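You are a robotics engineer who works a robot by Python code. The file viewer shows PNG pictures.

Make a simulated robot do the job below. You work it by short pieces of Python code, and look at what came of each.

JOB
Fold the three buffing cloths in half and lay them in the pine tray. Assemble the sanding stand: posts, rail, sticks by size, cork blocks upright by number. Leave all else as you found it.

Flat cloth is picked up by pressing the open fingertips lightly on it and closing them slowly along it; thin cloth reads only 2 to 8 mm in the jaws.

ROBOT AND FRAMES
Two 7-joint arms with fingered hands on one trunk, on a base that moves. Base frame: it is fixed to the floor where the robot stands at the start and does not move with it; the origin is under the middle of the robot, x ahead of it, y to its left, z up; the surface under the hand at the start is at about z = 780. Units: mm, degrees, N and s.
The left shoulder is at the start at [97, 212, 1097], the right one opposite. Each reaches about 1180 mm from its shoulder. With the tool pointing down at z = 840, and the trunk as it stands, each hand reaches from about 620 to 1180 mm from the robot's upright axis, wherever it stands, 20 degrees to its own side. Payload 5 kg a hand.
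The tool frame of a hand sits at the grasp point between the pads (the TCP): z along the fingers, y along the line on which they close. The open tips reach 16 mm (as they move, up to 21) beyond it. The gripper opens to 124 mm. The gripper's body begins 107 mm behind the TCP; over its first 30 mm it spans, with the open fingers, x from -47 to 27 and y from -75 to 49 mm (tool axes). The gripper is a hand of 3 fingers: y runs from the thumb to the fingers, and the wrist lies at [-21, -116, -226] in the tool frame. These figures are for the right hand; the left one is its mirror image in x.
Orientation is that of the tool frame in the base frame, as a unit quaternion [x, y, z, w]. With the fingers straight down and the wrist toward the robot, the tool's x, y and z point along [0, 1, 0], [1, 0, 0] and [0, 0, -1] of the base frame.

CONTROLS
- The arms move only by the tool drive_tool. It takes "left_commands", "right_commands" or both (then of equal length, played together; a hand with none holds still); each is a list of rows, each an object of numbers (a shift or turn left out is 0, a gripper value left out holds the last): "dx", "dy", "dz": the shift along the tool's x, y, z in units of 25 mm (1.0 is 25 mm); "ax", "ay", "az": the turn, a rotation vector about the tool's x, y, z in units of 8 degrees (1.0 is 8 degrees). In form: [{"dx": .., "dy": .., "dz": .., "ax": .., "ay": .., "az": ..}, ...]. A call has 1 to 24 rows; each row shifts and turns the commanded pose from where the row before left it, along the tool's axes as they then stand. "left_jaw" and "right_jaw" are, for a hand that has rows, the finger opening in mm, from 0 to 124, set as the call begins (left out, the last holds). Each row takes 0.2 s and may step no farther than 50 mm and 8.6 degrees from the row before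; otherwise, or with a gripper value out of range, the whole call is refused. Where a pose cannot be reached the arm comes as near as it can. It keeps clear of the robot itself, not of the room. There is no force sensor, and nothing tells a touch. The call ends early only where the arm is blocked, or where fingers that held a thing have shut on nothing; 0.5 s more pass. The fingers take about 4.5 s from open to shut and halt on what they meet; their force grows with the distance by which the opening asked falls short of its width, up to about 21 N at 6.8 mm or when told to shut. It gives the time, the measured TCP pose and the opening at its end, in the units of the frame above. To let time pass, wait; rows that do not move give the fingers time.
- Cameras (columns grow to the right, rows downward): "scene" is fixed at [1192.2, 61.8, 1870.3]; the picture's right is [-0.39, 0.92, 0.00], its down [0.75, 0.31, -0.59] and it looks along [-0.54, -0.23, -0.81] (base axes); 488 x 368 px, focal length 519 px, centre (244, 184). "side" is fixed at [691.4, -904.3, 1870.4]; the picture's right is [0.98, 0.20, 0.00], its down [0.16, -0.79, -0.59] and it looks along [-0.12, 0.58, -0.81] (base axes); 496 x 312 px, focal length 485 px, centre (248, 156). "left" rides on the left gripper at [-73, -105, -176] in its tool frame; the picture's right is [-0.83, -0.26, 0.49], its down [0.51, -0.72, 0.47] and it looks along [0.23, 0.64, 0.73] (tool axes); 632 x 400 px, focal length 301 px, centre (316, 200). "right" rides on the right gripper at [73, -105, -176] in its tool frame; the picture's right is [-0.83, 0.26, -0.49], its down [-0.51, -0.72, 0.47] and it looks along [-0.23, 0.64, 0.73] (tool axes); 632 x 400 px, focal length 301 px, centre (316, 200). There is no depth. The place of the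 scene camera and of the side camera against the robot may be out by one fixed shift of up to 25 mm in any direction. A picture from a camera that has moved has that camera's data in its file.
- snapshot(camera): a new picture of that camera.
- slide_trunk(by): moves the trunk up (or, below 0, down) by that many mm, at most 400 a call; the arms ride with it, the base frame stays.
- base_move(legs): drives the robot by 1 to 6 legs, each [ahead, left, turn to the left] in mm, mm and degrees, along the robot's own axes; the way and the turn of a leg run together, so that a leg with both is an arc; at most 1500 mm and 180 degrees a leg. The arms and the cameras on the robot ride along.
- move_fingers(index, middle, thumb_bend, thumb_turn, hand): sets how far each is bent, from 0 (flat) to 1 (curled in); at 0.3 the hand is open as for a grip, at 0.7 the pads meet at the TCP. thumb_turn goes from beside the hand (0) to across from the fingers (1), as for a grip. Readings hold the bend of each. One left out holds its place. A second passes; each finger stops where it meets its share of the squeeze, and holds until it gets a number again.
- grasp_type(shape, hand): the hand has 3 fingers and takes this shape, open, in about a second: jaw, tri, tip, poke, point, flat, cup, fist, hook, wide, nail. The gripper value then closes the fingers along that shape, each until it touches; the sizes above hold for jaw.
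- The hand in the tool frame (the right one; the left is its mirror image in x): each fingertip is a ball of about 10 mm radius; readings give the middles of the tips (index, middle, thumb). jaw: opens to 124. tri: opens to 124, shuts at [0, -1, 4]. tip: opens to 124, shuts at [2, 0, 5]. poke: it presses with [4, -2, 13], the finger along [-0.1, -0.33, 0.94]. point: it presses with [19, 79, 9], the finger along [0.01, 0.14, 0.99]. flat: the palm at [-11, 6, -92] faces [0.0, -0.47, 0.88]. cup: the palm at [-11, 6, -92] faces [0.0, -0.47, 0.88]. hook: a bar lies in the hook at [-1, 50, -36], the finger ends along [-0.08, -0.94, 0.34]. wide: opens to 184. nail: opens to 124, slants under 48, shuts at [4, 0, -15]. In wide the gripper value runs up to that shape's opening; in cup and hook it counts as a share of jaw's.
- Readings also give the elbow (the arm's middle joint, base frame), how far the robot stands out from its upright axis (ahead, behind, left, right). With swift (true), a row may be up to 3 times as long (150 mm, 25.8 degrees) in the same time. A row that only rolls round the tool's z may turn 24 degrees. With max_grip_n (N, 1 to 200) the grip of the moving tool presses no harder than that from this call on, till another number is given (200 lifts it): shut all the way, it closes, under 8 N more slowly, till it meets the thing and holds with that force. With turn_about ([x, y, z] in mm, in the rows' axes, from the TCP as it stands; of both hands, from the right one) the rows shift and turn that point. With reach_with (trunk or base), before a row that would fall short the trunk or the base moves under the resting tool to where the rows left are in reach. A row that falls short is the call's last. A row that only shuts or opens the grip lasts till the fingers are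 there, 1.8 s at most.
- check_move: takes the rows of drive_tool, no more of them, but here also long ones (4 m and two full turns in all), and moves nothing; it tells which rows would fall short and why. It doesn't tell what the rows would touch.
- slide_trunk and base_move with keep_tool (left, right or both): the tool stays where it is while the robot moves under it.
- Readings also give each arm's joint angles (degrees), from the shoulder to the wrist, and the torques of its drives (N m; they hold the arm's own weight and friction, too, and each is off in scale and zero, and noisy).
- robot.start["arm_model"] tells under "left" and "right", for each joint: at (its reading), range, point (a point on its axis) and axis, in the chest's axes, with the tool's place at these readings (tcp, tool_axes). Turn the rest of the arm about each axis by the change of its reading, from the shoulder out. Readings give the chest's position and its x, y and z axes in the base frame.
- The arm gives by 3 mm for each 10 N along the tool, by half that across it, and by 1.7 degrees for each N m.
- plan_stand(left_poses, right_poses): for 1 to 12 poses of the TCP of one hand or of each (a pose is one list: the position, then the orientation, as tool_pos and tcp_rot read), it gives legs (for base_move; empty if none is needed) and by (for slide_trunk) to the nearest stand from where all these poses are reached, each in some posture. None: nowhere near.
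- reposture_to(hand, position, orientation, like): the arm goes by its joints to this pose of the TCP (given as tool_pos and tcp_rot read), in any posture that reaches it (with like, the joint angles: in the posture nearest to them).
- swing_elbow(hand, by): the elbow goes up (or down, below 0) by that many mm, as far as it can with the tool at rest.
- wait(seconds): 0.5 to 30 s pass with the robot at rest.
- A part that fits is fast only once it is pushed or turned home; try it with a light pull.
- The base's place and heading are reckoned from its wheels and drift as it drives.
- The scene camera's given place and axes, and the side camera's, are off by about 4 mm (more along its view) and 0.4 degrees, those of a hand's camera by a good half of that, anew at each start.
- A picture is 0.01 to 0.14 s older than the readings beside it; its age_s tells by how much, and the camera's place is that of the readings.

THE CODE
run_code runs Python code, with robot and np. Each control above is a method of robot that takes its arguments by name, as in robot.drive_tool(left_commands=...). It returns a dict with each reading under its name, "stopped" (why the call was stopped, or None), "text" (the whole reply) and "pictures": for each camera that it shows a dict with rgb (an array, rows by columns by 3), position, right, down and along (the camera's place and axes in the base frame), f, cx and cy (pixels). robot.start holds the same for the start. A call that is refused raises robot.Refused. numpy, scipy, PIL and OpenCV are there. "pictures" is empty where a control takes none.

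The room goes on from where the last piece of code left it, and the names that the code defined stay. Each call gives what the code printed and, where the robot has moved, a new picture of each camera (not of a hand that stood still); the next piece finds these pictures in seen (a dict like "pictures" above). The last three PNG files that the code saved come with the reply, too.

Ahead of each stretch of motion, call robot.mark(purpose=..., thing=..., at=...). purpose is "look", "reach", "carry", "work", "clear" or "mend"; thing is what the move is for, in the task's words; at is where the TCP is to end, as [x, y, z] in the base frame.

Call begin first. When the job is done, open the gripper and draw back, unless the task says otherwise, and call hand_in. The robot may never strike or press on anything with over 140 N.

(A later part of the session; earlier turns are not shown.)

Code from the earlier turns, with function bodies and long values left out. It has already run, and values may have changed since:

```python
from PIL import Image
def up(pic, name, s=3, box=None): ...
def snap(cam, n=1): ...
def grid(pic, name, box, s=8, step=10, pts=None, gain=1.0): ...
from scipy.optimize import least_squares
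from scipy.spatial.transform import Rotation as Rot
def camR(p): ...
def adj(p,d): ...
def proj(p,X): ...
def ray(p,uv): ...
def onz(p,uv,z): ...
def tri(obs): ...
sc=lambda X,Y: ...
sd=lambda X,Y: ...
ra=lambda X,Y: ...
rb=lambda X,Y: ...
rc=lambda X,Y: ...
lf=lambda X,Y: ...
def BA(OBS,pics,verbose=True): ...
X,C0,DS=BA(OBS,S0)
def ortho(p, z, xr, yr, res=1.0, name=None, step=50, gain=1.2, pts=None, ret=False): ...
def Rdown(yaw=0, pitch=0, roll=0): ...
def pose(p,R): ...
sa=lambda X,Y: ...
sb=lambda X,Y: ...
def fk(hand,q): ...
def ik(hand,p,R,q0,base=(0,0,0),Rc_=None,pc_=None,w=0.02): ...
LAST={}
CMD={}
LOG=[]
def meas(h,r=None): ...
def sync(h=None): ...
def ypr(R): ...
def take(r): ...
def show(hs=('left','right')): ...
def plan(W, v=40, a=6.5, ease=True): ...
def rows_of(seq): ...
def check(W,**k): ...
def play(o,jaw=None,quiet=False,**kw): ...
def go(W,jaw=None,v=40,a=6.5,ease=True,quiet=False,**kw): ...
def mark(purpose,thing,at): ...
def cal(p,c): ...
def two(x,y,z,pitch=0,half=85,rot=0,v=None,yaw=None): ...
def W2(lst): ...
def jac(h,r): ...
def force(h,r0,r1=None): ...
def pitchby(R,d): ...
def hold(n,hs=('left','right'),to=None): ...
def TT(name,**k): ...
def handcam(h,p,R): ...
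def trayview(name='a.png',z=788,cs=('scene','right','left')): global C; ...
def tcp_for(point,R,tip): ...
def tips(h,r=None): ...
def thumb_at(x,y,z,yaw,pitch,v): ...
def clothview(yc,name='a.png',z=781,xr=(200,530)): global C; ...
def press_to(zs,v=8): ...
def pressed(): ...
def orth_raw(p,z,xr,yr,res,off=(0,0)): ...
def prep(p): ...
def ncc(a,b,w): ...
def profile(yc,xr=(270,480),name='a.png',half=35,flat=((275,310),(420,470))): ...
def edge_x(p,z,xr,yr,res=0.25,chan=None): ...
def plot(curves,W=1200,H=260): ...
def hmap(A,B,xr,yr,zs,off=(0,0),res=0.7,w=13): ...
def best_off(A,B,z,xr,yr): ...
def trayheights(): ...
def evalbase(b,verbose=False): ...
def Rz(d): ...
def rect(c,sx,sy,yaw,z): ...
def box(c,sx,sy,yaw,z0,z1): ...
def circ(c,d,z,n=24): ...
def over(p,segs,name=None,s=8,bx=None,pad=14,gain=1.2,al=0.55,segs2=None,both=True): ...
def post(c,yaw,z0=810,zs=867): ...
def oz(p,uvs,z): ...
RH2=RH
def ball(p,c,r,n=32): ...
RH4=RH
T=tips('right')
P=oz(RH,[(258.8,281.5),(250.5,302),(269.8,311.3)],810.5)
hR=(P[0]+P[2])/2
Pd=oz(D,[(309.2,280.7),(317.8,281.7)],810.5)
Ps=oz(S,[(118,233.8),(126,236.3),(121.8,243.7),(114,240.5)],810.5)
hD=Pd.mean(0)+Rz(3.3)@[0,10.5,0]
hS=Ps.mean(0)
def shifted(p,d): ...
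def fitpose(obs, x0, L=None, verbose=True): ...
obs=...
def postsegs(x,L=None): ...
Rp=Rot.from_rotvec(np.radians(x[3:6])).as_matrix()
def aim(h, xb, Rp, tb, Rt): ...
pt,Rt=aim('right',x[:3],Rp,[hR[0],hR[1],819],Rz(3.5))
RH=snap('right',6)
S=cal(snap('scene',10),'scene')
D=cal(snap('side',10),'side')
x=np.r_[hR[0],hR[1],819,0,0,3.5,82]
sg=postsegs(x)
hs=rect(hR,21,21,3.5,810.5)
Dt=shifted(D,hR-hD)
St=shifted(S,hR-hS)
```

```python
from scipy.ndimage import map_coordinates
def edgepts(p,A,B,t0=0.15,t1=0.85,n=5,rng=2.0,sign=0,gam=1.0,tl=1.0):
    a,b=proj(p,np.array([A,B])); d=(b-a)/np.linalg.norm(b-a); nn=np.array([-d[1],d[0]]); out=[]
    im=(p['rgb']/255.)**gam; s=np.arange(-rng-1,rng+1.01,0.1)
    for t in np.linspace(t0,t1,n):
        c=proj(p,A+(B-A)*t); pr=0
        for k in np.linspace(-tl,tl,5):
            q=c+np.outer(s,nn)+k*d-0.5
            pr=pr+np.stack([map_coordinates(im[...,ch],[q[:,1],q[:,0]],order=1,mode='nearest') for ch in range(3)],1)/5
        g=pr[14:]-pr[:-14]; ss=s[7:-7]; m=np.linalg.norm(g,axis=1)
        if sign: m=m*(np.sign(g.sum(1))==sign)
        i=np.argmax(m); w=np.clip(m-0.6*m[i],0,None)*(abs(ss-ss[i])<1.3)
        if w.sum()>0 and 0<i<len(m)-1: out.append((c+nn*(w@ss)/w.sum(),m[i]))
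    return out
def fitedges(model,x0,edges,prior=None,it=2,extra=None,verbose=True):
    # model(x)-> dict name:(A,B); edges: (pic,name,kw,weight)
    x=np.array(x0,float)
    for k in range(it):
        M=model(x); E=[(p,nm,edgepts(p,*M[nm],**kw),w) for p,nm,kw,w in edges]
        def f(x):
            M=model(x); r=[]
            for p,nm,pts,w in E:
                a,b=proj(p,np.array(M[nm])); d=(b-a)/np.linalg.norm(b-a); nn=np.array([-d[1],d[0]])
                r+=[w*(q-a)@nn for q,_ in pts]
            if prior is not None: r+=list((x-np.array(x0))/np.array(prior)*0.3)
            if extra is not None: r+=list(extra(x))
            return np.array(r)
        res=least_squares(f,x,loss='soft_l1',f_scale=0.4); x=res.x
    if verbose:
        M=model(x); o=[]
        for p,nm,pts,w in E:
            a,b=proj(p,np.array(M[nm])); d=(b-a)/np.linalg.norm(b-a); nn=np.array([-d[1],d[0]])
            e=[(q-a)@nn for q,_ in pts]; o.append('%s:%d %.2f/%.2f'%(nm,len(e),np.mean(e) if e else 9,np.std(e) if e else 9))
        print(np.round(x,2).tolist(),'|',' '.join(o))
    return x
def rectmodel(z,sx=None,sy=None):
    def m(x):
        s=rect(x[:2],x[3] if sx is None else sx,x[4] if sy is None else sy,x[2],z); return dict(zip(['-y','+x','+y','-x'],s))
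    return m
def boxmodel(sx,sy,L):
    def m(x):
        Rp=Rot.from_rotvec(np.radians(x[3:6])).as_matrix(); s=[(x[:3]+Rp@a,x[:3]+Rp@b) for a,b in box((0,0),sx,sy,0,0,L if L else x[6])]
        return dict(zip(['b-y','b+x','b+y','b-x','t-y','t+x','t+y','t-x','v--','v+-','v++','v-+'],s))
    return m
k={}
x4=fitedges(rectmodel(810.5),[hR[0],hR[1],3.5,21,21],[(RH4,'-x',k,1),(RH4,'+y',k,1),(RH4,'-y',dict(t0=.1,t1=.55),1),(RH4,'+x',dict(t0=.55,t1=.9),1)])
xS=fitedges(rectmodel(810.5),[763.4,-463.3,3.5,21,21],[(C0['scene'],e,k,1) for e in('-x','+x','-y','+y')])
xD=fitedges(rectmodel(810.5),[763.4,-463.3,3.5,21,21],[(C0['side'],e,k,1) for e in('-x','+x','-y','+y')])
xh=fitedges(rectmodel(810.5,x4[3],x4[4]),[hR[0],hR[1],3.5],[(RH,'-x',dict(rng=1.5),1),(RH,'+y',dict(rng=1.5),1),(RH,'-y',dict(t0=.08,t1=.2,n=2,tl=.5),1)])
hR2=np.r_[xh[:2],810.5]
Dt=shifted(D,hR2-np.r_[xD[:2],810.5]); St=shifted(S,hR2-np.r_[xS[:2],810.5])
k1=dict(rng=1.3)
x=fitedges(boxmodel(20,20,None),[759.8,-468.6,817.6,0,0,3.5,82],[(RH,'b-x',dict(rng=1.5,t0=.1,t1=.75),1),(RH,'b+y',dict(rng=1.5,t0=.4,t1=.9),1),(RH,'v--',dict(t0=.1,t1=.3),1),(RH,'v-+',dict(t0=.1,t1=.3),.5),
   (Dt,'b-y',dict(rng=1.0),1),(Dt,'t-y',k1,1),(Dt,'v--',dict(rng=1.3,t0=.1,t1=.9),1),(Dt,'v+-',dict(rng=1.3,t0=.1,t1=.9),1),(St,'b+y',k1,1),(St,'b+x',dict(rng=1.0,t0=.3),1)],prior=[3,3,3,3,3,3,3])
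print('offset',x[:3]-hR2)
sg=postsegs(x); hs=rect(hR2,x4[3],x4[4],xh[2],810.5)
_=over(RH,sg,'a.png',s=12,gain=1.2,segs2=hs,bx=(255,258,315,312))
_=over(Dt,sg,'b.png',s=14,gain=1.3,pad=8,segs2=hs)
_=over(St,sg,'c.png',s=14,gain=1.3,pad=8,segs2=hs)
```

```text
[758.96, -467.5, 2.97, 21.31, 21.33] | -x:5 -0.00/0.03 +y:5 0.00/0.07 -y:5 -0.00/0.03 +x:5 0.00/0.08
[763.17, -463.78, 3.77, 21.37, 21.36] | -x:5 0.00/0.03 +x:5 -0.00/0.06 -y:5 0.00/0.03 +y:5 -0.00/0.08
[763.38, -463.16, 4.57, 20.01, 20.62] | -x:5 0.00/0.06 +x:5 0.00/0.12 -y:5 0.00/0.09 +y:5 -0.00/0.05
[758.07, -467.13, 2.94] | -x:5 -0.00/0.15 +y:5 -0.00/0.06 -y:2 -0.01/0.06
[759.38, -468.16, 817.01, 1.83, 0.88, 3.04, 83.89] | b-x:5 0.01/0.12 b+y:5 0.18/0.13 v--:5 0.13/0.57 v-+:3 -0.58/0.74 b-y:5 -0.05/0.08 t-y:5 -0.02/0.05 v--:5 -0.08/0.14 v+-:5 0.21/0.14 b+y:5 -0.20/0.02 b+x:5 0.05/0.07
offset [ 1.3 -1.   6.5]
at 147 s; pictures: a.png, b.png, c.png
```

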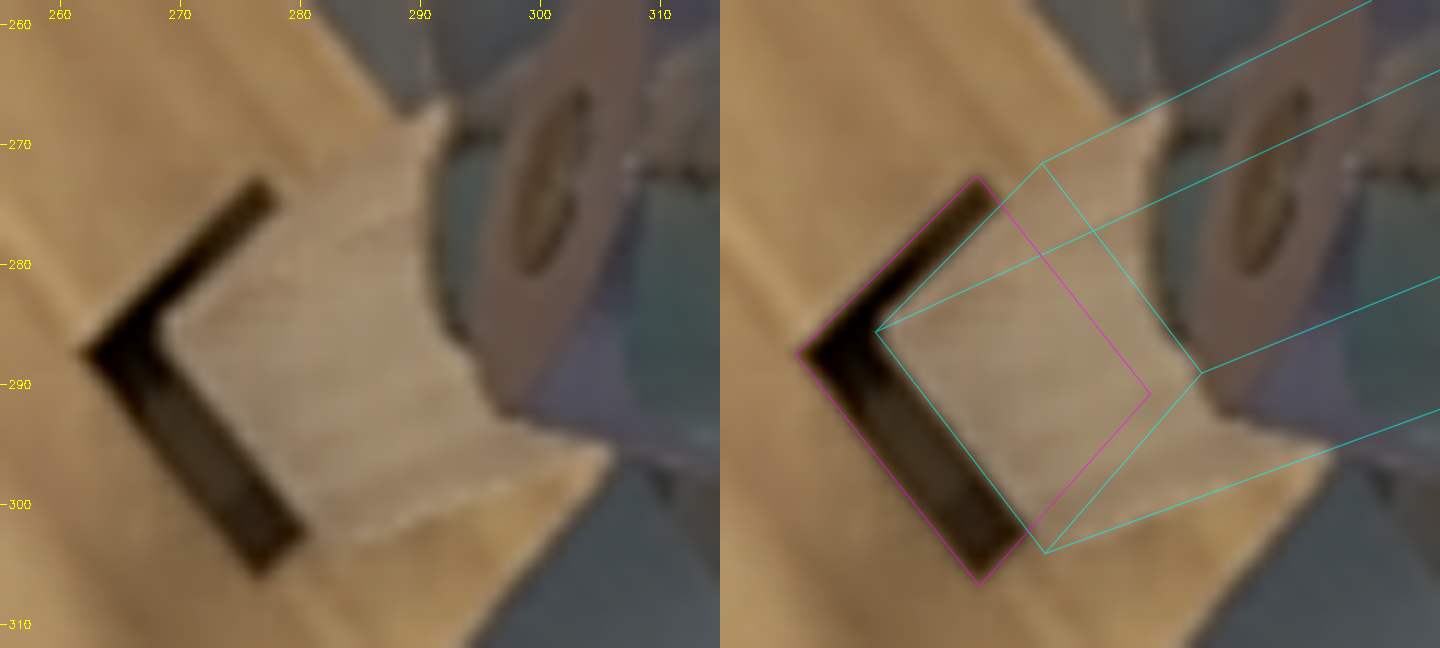

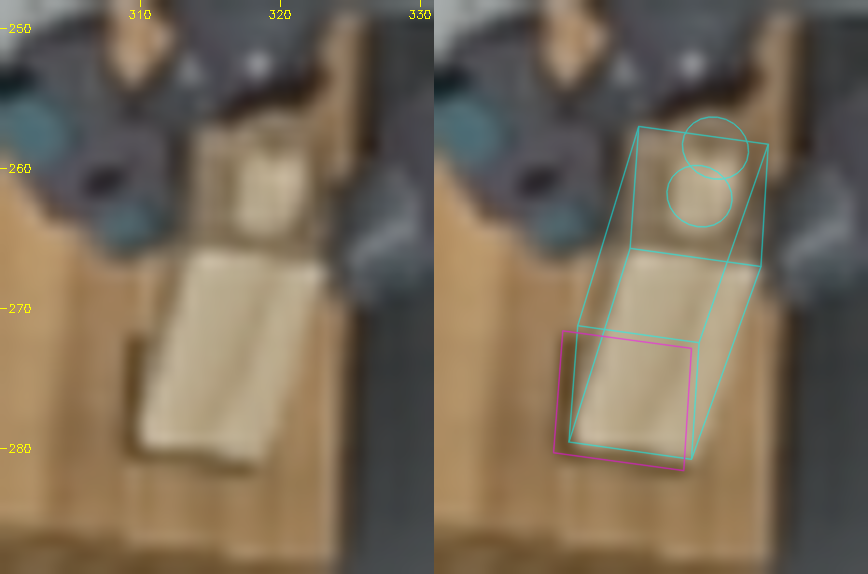

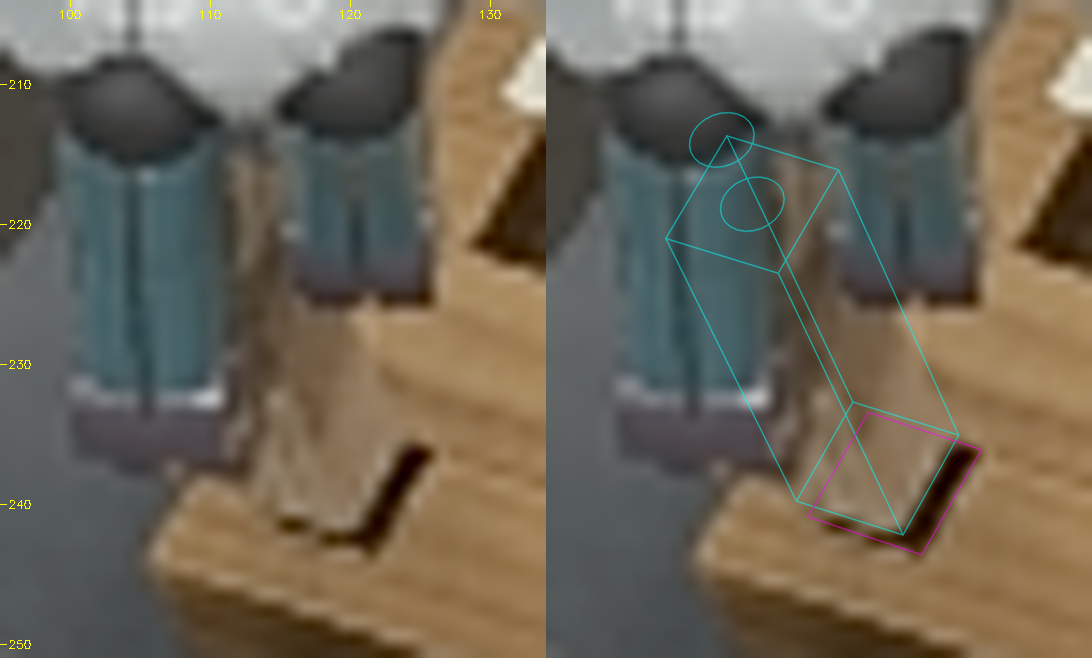

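```python
def part_in_tool(h,x):
    p,R=meas(h); Rp=Rot.from_rotvec(np.radians(x[3:6])).as_matrix(); return R.T@(x[:3]-p), R.T@Rp
def part_now(h,pt):
    p,R=meas(h); return np.r_[p+R@pt[0],np.degrees(Rot.from_matrix(R@pt[1]).as_rotvec())]
def hand_for(pt,tb,Rt):
    R=Rt@pt[1].T; return np.array(tb,float)-R@pt[0], R
def servo(h,p,R,v=6,comp=1.0,zc=True,**kw):
    pm,Rm=meas(h); e=(pm-CMD[h][0])*comp; eR=Rot.from_rotvec(Rot.from_matrix(Rm@CMD[h][1].T).as_rotvec()*comp).as_matrix()
    if not zc: e[2]=0
    return go({h:[(p-e,eR.T@R,v)]},**kw)
PT=part_in_tool('right',x); F0=dict(LAST['r'])
p,R=hand_for(PT,[hR2[0],hR2[1],812],Rz(3.1))
mark('carry','far post',p)
r=servo('right',p,R,v=4)
print(part_now('right',PT)-np.r_[hR2,0,0,0], force('right',F0))
RH=snap('right',6); x=np.r_[part_now('right',PT),82]
_=over(RH,postsegs(x),'a.png',s=12,gain=1.2,segs2=hs,bx=(255,258,315,312))
```

```text
t 147.9 stopped None base [-176.0, -229.0, 0.2] chest [-93.7, -228.6, 1107.3]
  right [ 747.1 -457.9  878.5] ypr [26.2  2.9 -8.5] err [ 0.3 -1.  -1.1] w 4.9 tips [[8.0, -2.8, 1.2], [-16.6, 18.0, 6.2], [0.7, -12.4, 2.4]] 
     q [111.3, 45.3, -68.1, 88.7, 62.0, -64.3, 13.8] tq [40.67, 3.6, 23.88, 4.64, -0.57, 1.2, 0.25] el [274.1, -757.9, 1019.0] bend [0.73, 0.64, 0.68, 1.0]
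[-0.6  0.2  1.8  0.   0.3  3. ] [-0.7  0.3  0.5]
at 148 s; pictures: scene, right, side, a.png
```

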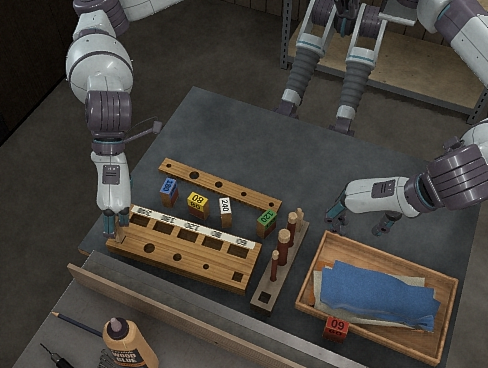

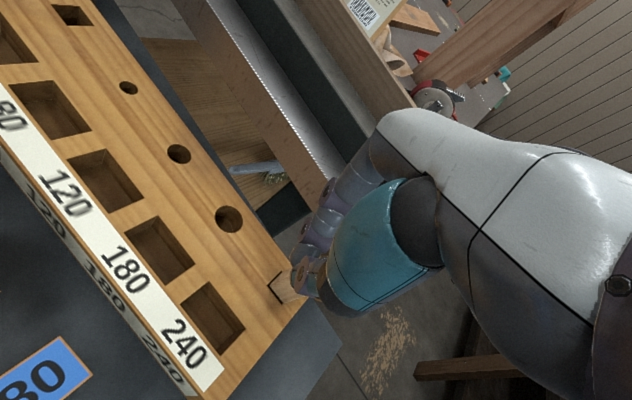

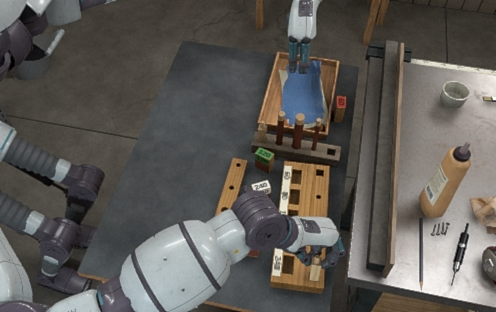

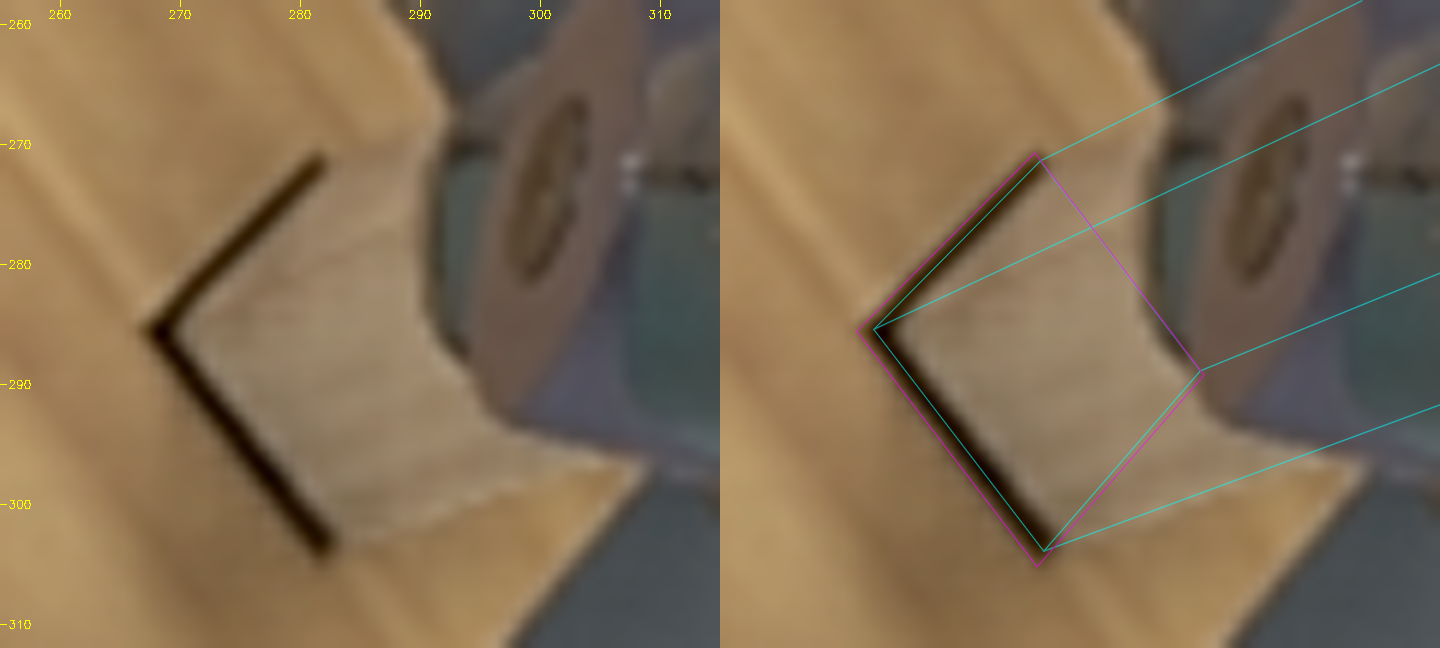

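```python
p,R=CMD['right']
mark('carry','far post',p+[0,0.6,-9])
r=go({'right':[(p+[0,0.6,-0.7],R,2),(p+[0,0.6,-9],R,3)]})
print(part_now('right',PT)-np.r_[hR2,0,0,0], force('right',F0))
RH=snap('right',6); x=np.r_[part_now('right',PT),82]
_=over(RH,postsegs(x),'a.png',s=12,gain=1.2,segs2=hs,bx=(255,258,315,312))
```

```text
t 149.1 stopped None base [-176.0, -229.0, 0.2] chest [-93.7, -228.6, 1107.3]
  right [ 747.  -457.2  869.5] ypr [26.2  2.8 -8.4] err [ 0.2 -0.9 -1.1] w 4.9 tips [[8.0, -2.8, 1.2], [-16.6, 18.0, 6.2], [0.7, -12.4, 2.4]] 
     q [110.6, 45.3, -68.1, 88.7, 61.5, -63.8, 14.1] tq [40.47, 4.06, 24.73, 4.75, -0.48, 1.23, 0.15] el [273.1, -757.0, 1015.0] bend [0.73, 0.64, 0.68, 1.0]
[-0.8  1.  -7.3  0.1  0.4  3. ] [-0.2  0.5 -0.2]
at 149 s; pictures: scene, right, side, a.png
```

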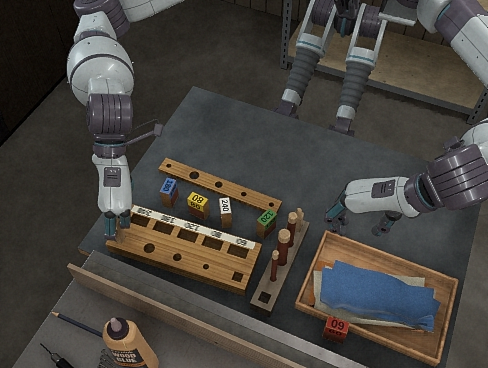

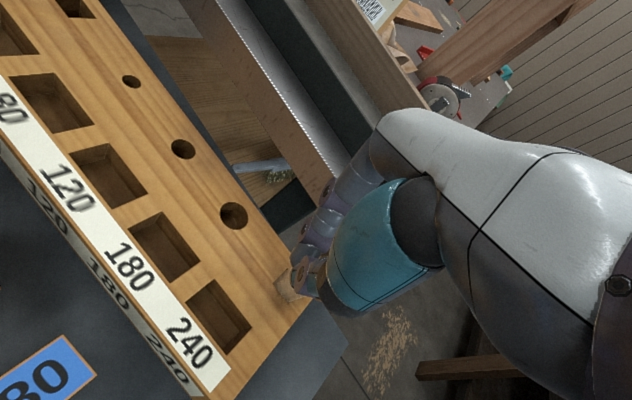

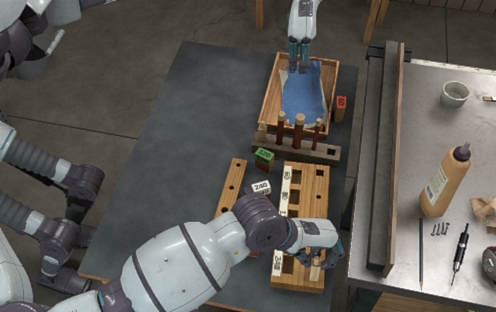

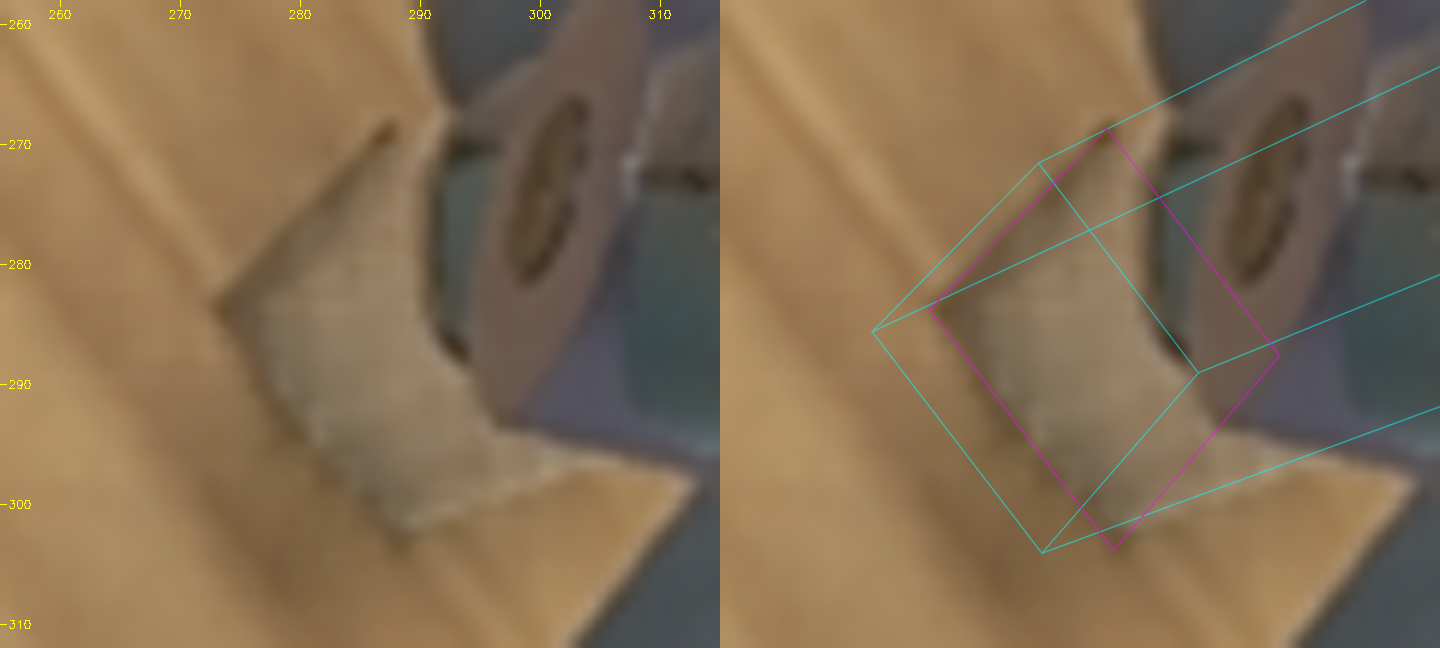

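```python
def step(h,d,v=4,F=None,PT_=None,ref=None,**kw):
    p,R=CMD[h]; r=go({h:[(p+np.array(d,float),R,v)]},quiet=True,**kw); pm,_=meas(h)
    print('t',r['clock'],'cmd z %.1f'%CMD[h][0][2],'pos',pm,'err',pm-CMD[h][0],'F',force(h,F) if F else '','w',r[h+'_width'],r[h+'_fingertips'],r['stopped'] or '')
    return pm-CMD[h][0]
mark('work','far post',CMD['right'][0]+[0,0,-20])
e=step('right',[0,0,-14],5,F0)
if e[2]<0.5: e=step('right',[0,0,-5],3,F0)
```

```text
t 150.5 cmd z 856.6 pos [ 747.1 -457.3  856.9] err [ 0.3 -1.   0.3] F [-0.3  0.3  2.1] w 5.2 [[8.0, -2.8, 1.2], [-16.6, 18.0, 6.2], [0.7, -12.4, 2.4]] 
t 151.5 cmd z 851.6 pos [ 746.8 -456.5  856.2] err [-0.  -0.2  4.6] F [-1.6 -0.7  9.7] w 5.2 [[7.9, -2.1, 1.0], [-16.6, 18.0, 6.2], [0.7, -12.4, 2.4]]
at 152 s; pictures: scene, right, side
```

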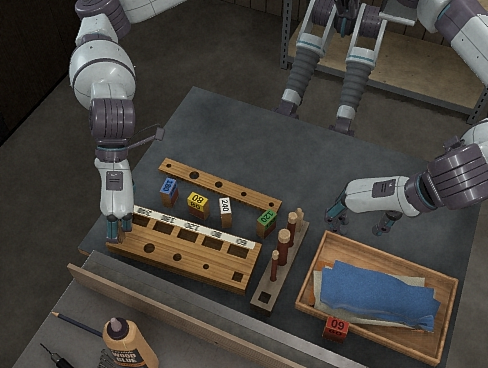

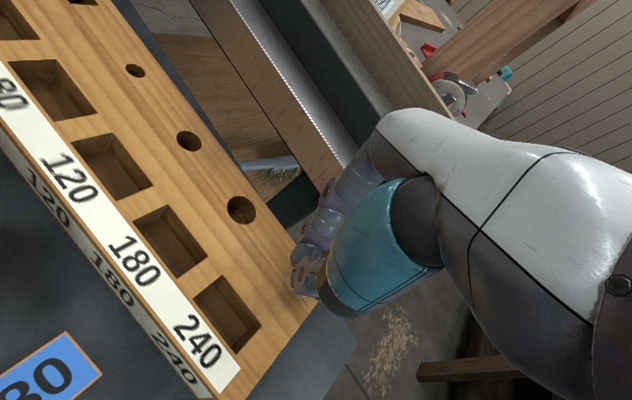

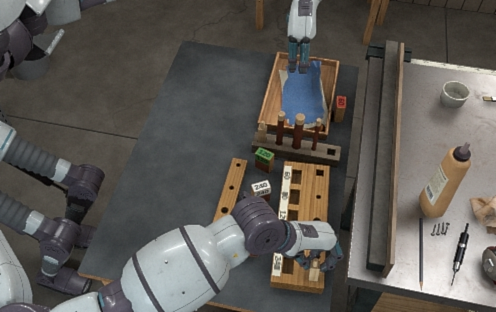

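```python
e=step('right',[0,0,-5],3,F0)
if e[2]>7: e=step('right',[0,0,-4],3,F0)
RH=snap('right',4); D=cal(snap('side',10),'side'); S=cal(snap('scene',10),'scene')
grid(D,'b.png',(295,248,335,292),s=18,gain=1.5,step=5)
grid(RH,'a.png',(255,225,345,325),s=9,gain=1.5)
```

```text
t 152.7 cmd z 846.6 pos [ 747.4 -456.8  848.6] err [ 0.6 -0.5  2. ] F [0.3 0.1 5.6] w 5.2 [[7.9, -2.1, 1.0], [-16.0, 18.2, 5.7], [0.7, -12.4, 2.4]]
at 153 s; pictures: scene, right, side, b.png, a.png
```

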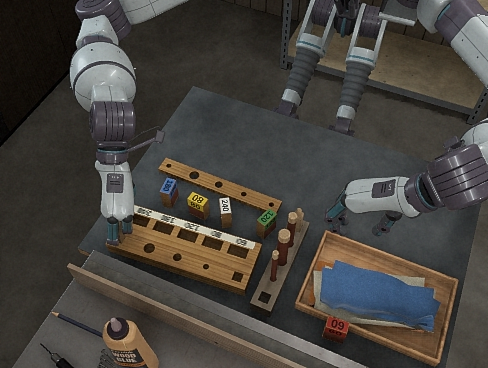

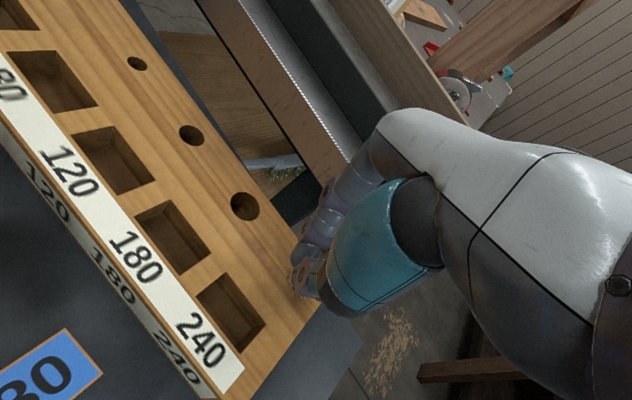

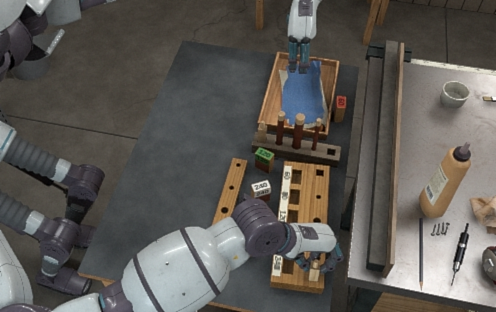

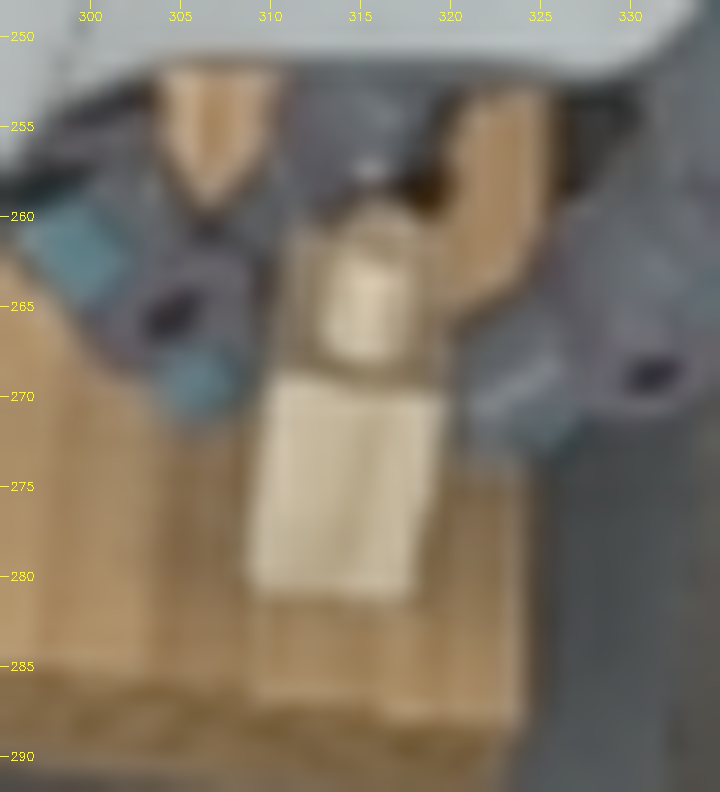

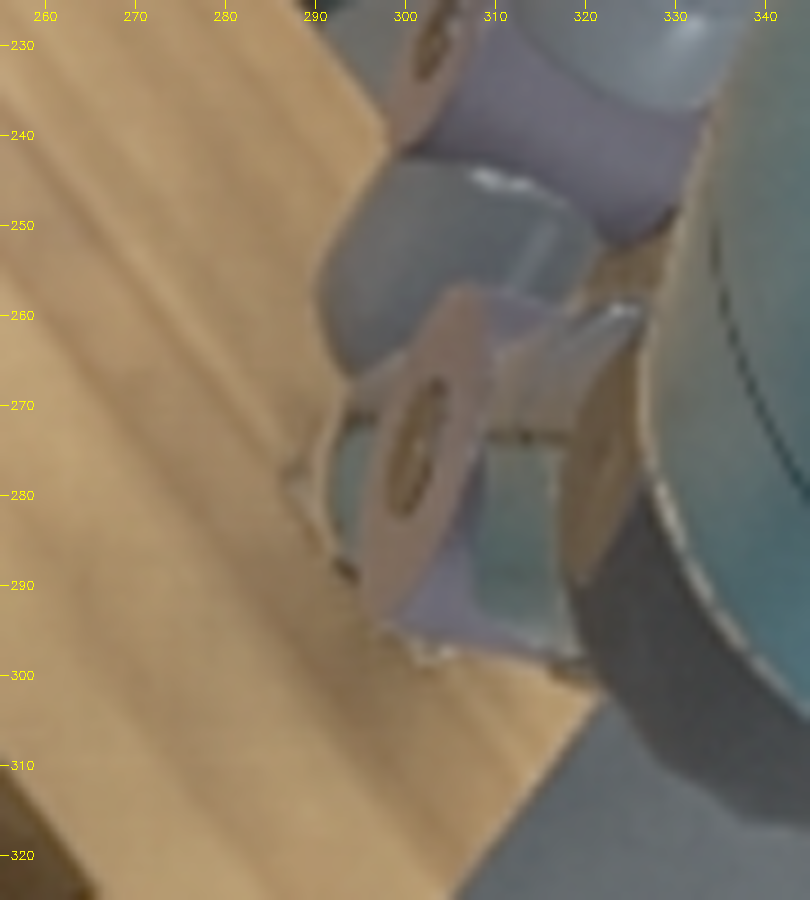

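```python
for zs in (867,):
    sg=post(xD[:2],3.5,810.5,zs)
    _=over(D,sg,'b.png',s=16,gain=1.3,pad=8)
    _=over(S,post(xS[:2],3.5,810.5,zs),'c.png',s=14,gain=1.3,pad=8)
def vm(c):
    def m(x):
        Rp=Rot.from_rotvec(np.radians([x[1],x[2],3.5])).as_matrix(); s=[(np.r_[c[:2],810.5]+Rp@a,np.r_[c[:2],810.5]+Rp@b) for a,b in box((0,0),20,20,0,0,x[0])]
        return dict(zip(['b-y','b+x','b+y','b-x','t-y','t+x','t+y','t-x','v--','v+-','v++','v-+'],s))
    return m
print(fitedges(vm(xD),[57,0,0],[(D,'t-y',dict(rng=2.5),1),(D,'v--',k1,1),(D,'v+-',k1,1)],prior=[10,0.01,3]))
```

```text
[63.05, -0.0, -2.77] | t-y:5 -0.24/0.70 v--:5 -0.21/0.03 v+-:5 0.15/0.11
[63.  -0.  -2.8]
at 153 s; pictures: b.png, c.png
```

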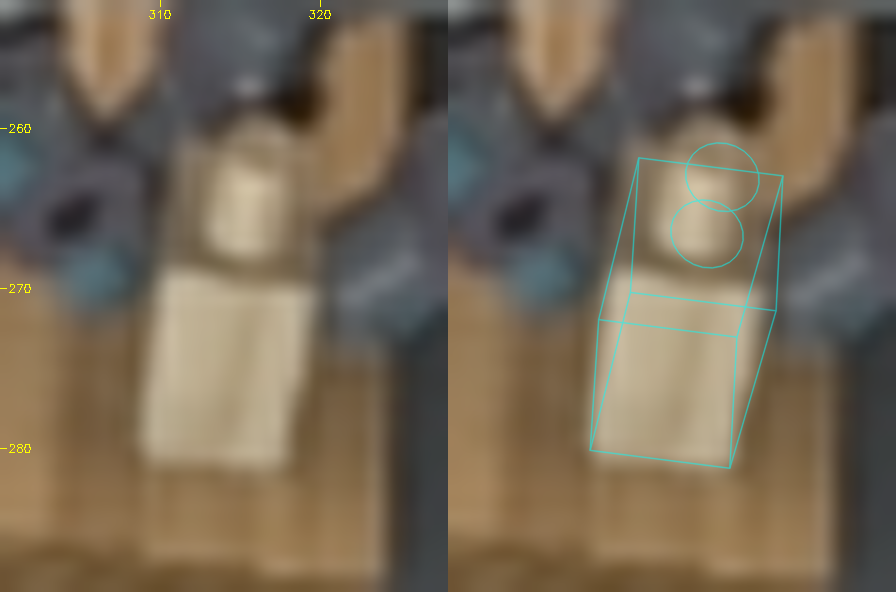

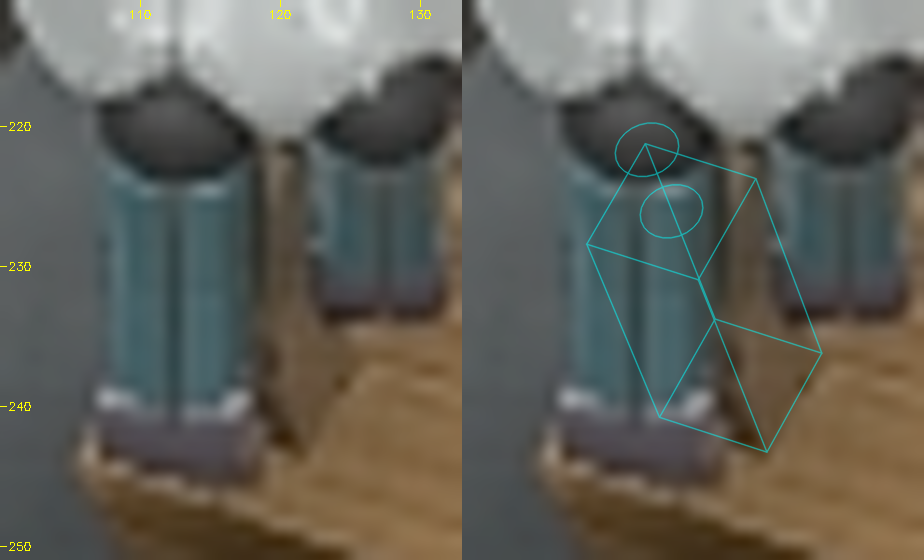

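```python
e=step('right',[0.7,-0.5,-5],3,F0)
```

```text
t 153.6 cmd z 841.6 pos [ 748.2 -457.   847.8] err [ 0.7 -0.2  6.2] F [-0.8 -0.2 11.7] w 5.5 [[9.3, -0.6, 0.5], [-16.0, 18.2, 5.7], [0.7, -12.4, 2.4]]
at 154 s; pictures: scene, side
```

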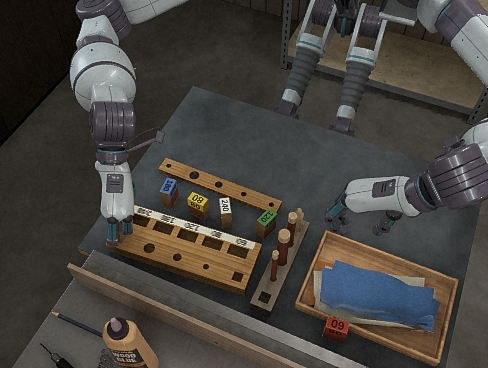

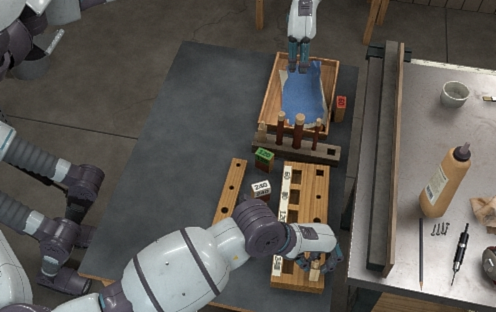

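```python
mark('work','far post',[748,-457,853])
e=step('right',[0,0,12.5],5,F0)
RH=snap('right',4); D=cal(snap('side',10),'side'); S=cal(snap('scene',10),'scene')
_=over(D,post(xD[:2],3.5,810.5,867),'b.png',s=16,gain=1.3,pad=8)
print(fitedges(vm(xD),[60,0,0],[(D,'t-y',dict(rng=2.5),1),(D,'v--',k1,1),(D,'v+-',k1,1)],prior=[10,0.01,3]))
```

```text
t 154.7 cmd z 854.1 pos [ 747.7 -458.   853.2] err [ 0.2 -1.2 -0.9] F [0.5 0.6 0.1] w 5.2 [[8.3, 0.4, 1.4], [-16.0, 18.2, 5.7], [1.1, -12.8, 2.8]] 
[61.62, 0.0, -2.23] | t-y:5 -0.00/0.12 v--:5 -0.21/0.05 v+-:5 0.16/0.10
[61.6  0.  -2.2]
at 155 s; pictures: scene, right, side, b.png
```

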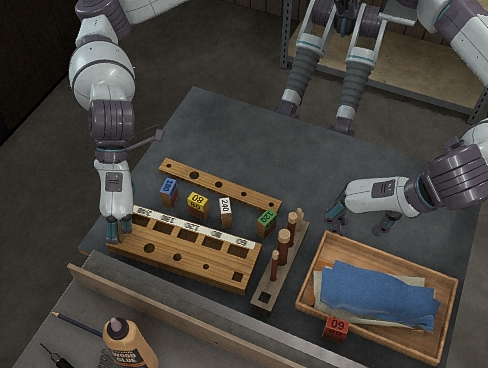

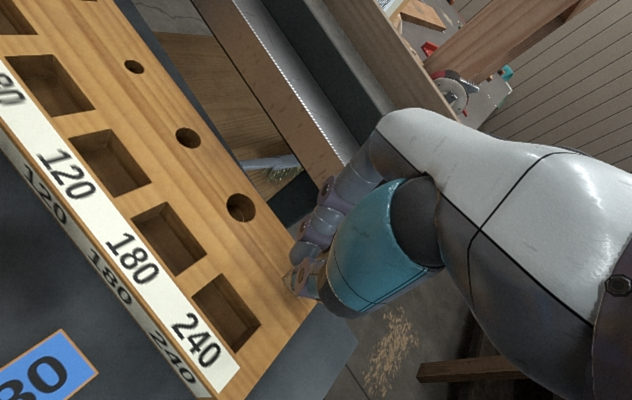

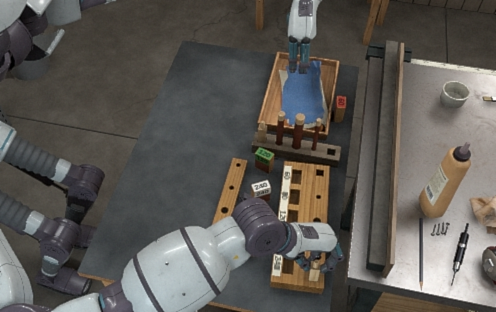

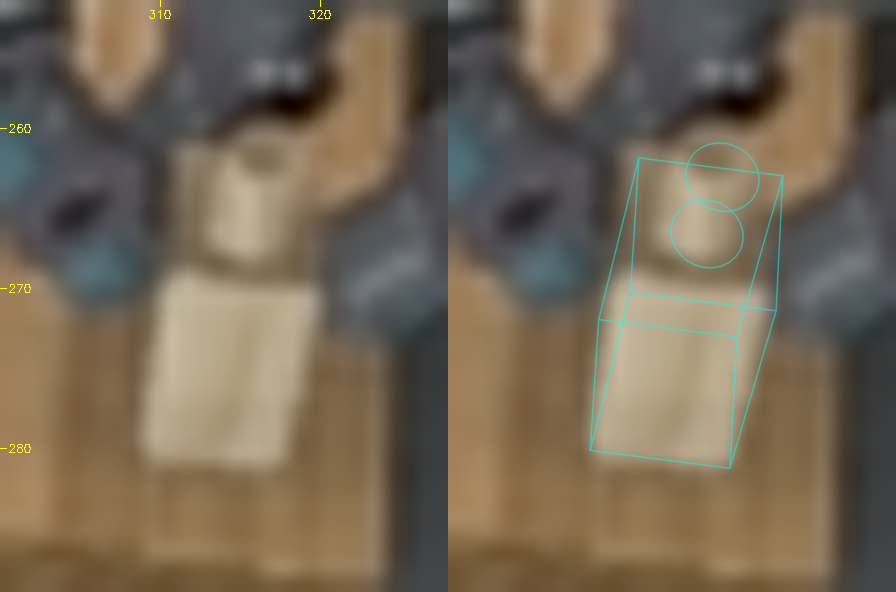

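```python
xl=fitedges(rectmodel(810.5),[738.4,-178,3.2,21,21],[(RH2,e,k,1) for e in('-x','+x','-y','+y')])
o=[over(RH2,rect(xl[:2],21,21,xl[2],810.5),s=12,gain=2.6,pad=6,segs2=[rect(xl[:2],21,21,xl[2],810.5-d)[j] for d in (20,28) for j in (1,2)])]
Image.fromarray(o[0]).save('a.png')
_=over(RH4,rect(x4[:2],21,21,x4[2],810.5),'b.png',s=14,gain=2.6,pad=6,segs2=[rect(x4[:2],21,21,x4[2],810.5-d)[j] for d in (20,28) for j in (0,1)])
LH=snap('left',8); grid(LH,'c.png',(225,55,345,155),s=9,gain=1.6)
```

```text
[738.49, -177.78, 2.94, 21.53, 21.61] | -x:5 -0.00/0.11 +x:5 -0.00/0.08 -y:5 0.00/0.05 +y:5 0.00/0.04
at 155 s; pictures: a.png, b.png, c.png
```

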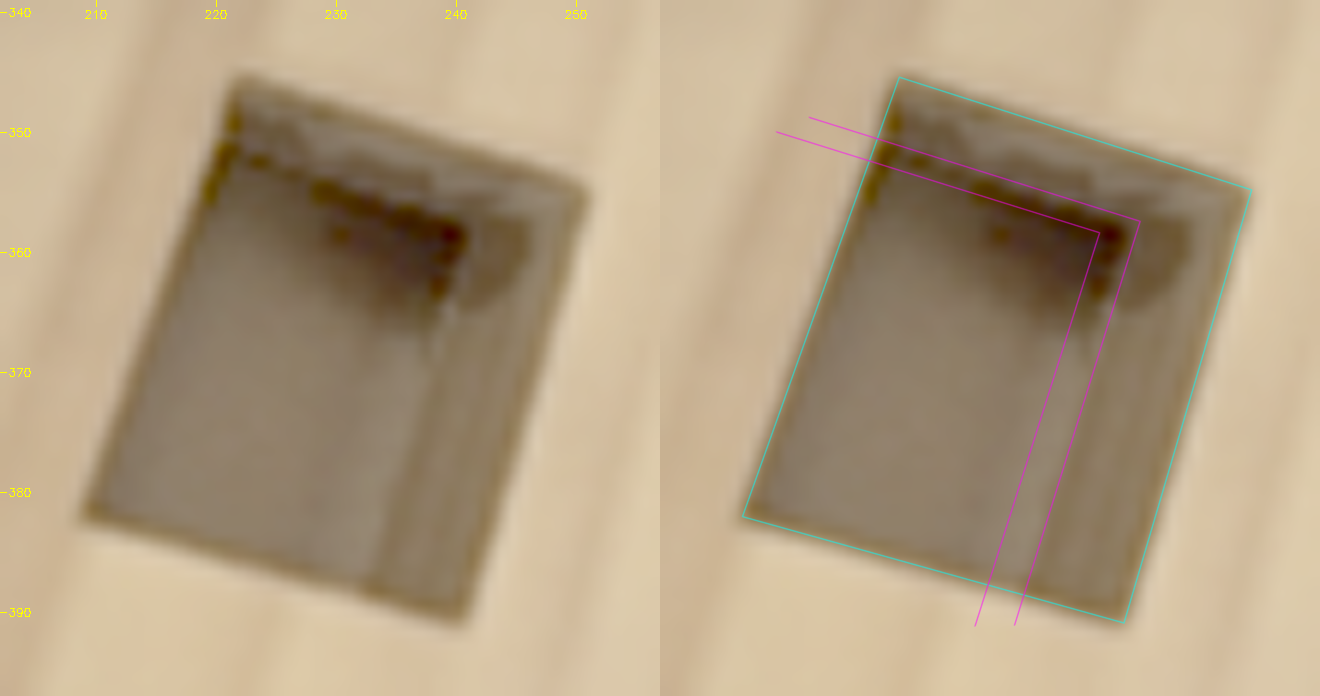

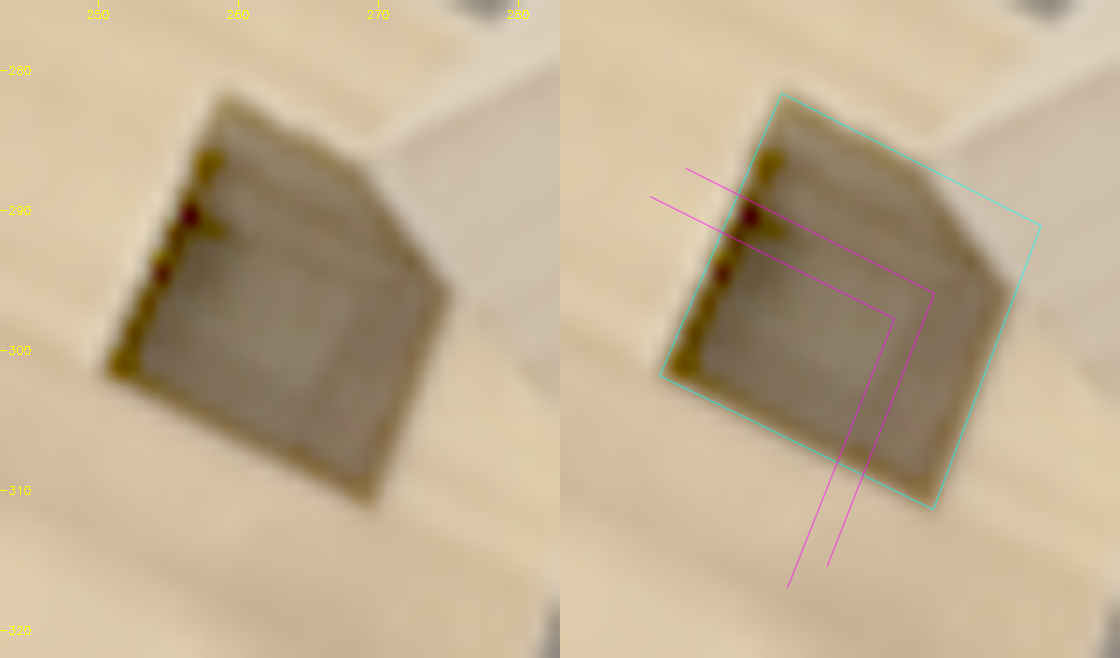

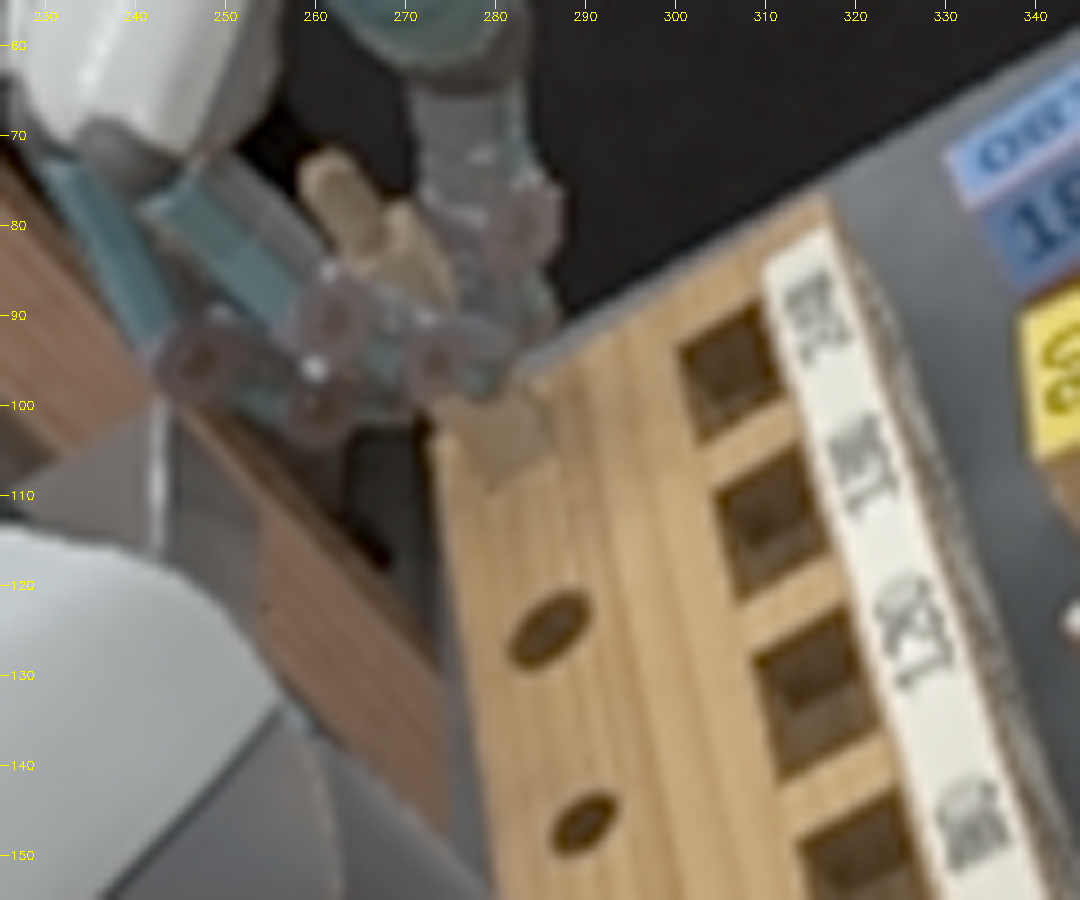

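```python
def circmodel(z,d=None,n=12):
    def m(x):
        s=circ(x[:2],(x[2] if d is None else d)/np.cos(np.pi/n),z,n); return {str(i):s[i] for i in range(n)}
    return m
def fitcirc(p,c,d,z,idx=range(12),rng=2.0,fix=False,verbose=True):
    kk=dict(t0=.5,t1=.5,n=1,rng=rng,tl=.5)
    return fitedges(circmodel(z,d if fix else None),[c[0],c[1]]+([] if fix else [d]),[(p,str(i),kk,1) for i in idx],it=3,verbose=False)
cb=fitcirc(LH,onz(LH,(286.2,124.8),810.5),25,810.5); cm=fitcirc(LH,onz(LH,(290,146.5),810.5),19,810.5); print(cb,cm)
hL=cb[:2]+np.array([763.4-758.7,-463.3+387.6]); print(hL)
def pegpost(c,yaw,z0,zs): return box(c,20,20,yaw,z0,zs)+circ(c,10,zs)+circ(c,10,zs+18)+circ(c,4,zs+23)
_=over(LH,pegpost(hL,3,810.5,867),'a.png',s=14,gain=1.6,pad=8)
_=over(LH,pegpost((569.6,-98),-2,810,867),'b.png',s=11,gain=1.6,pad=8)
```

```text
[ 752.5 -388.4   23.8] [ 748.2 -318.4   17.6]
[ 757.2 -464.1]
at 155 s; pictures: a.png, b.png
```

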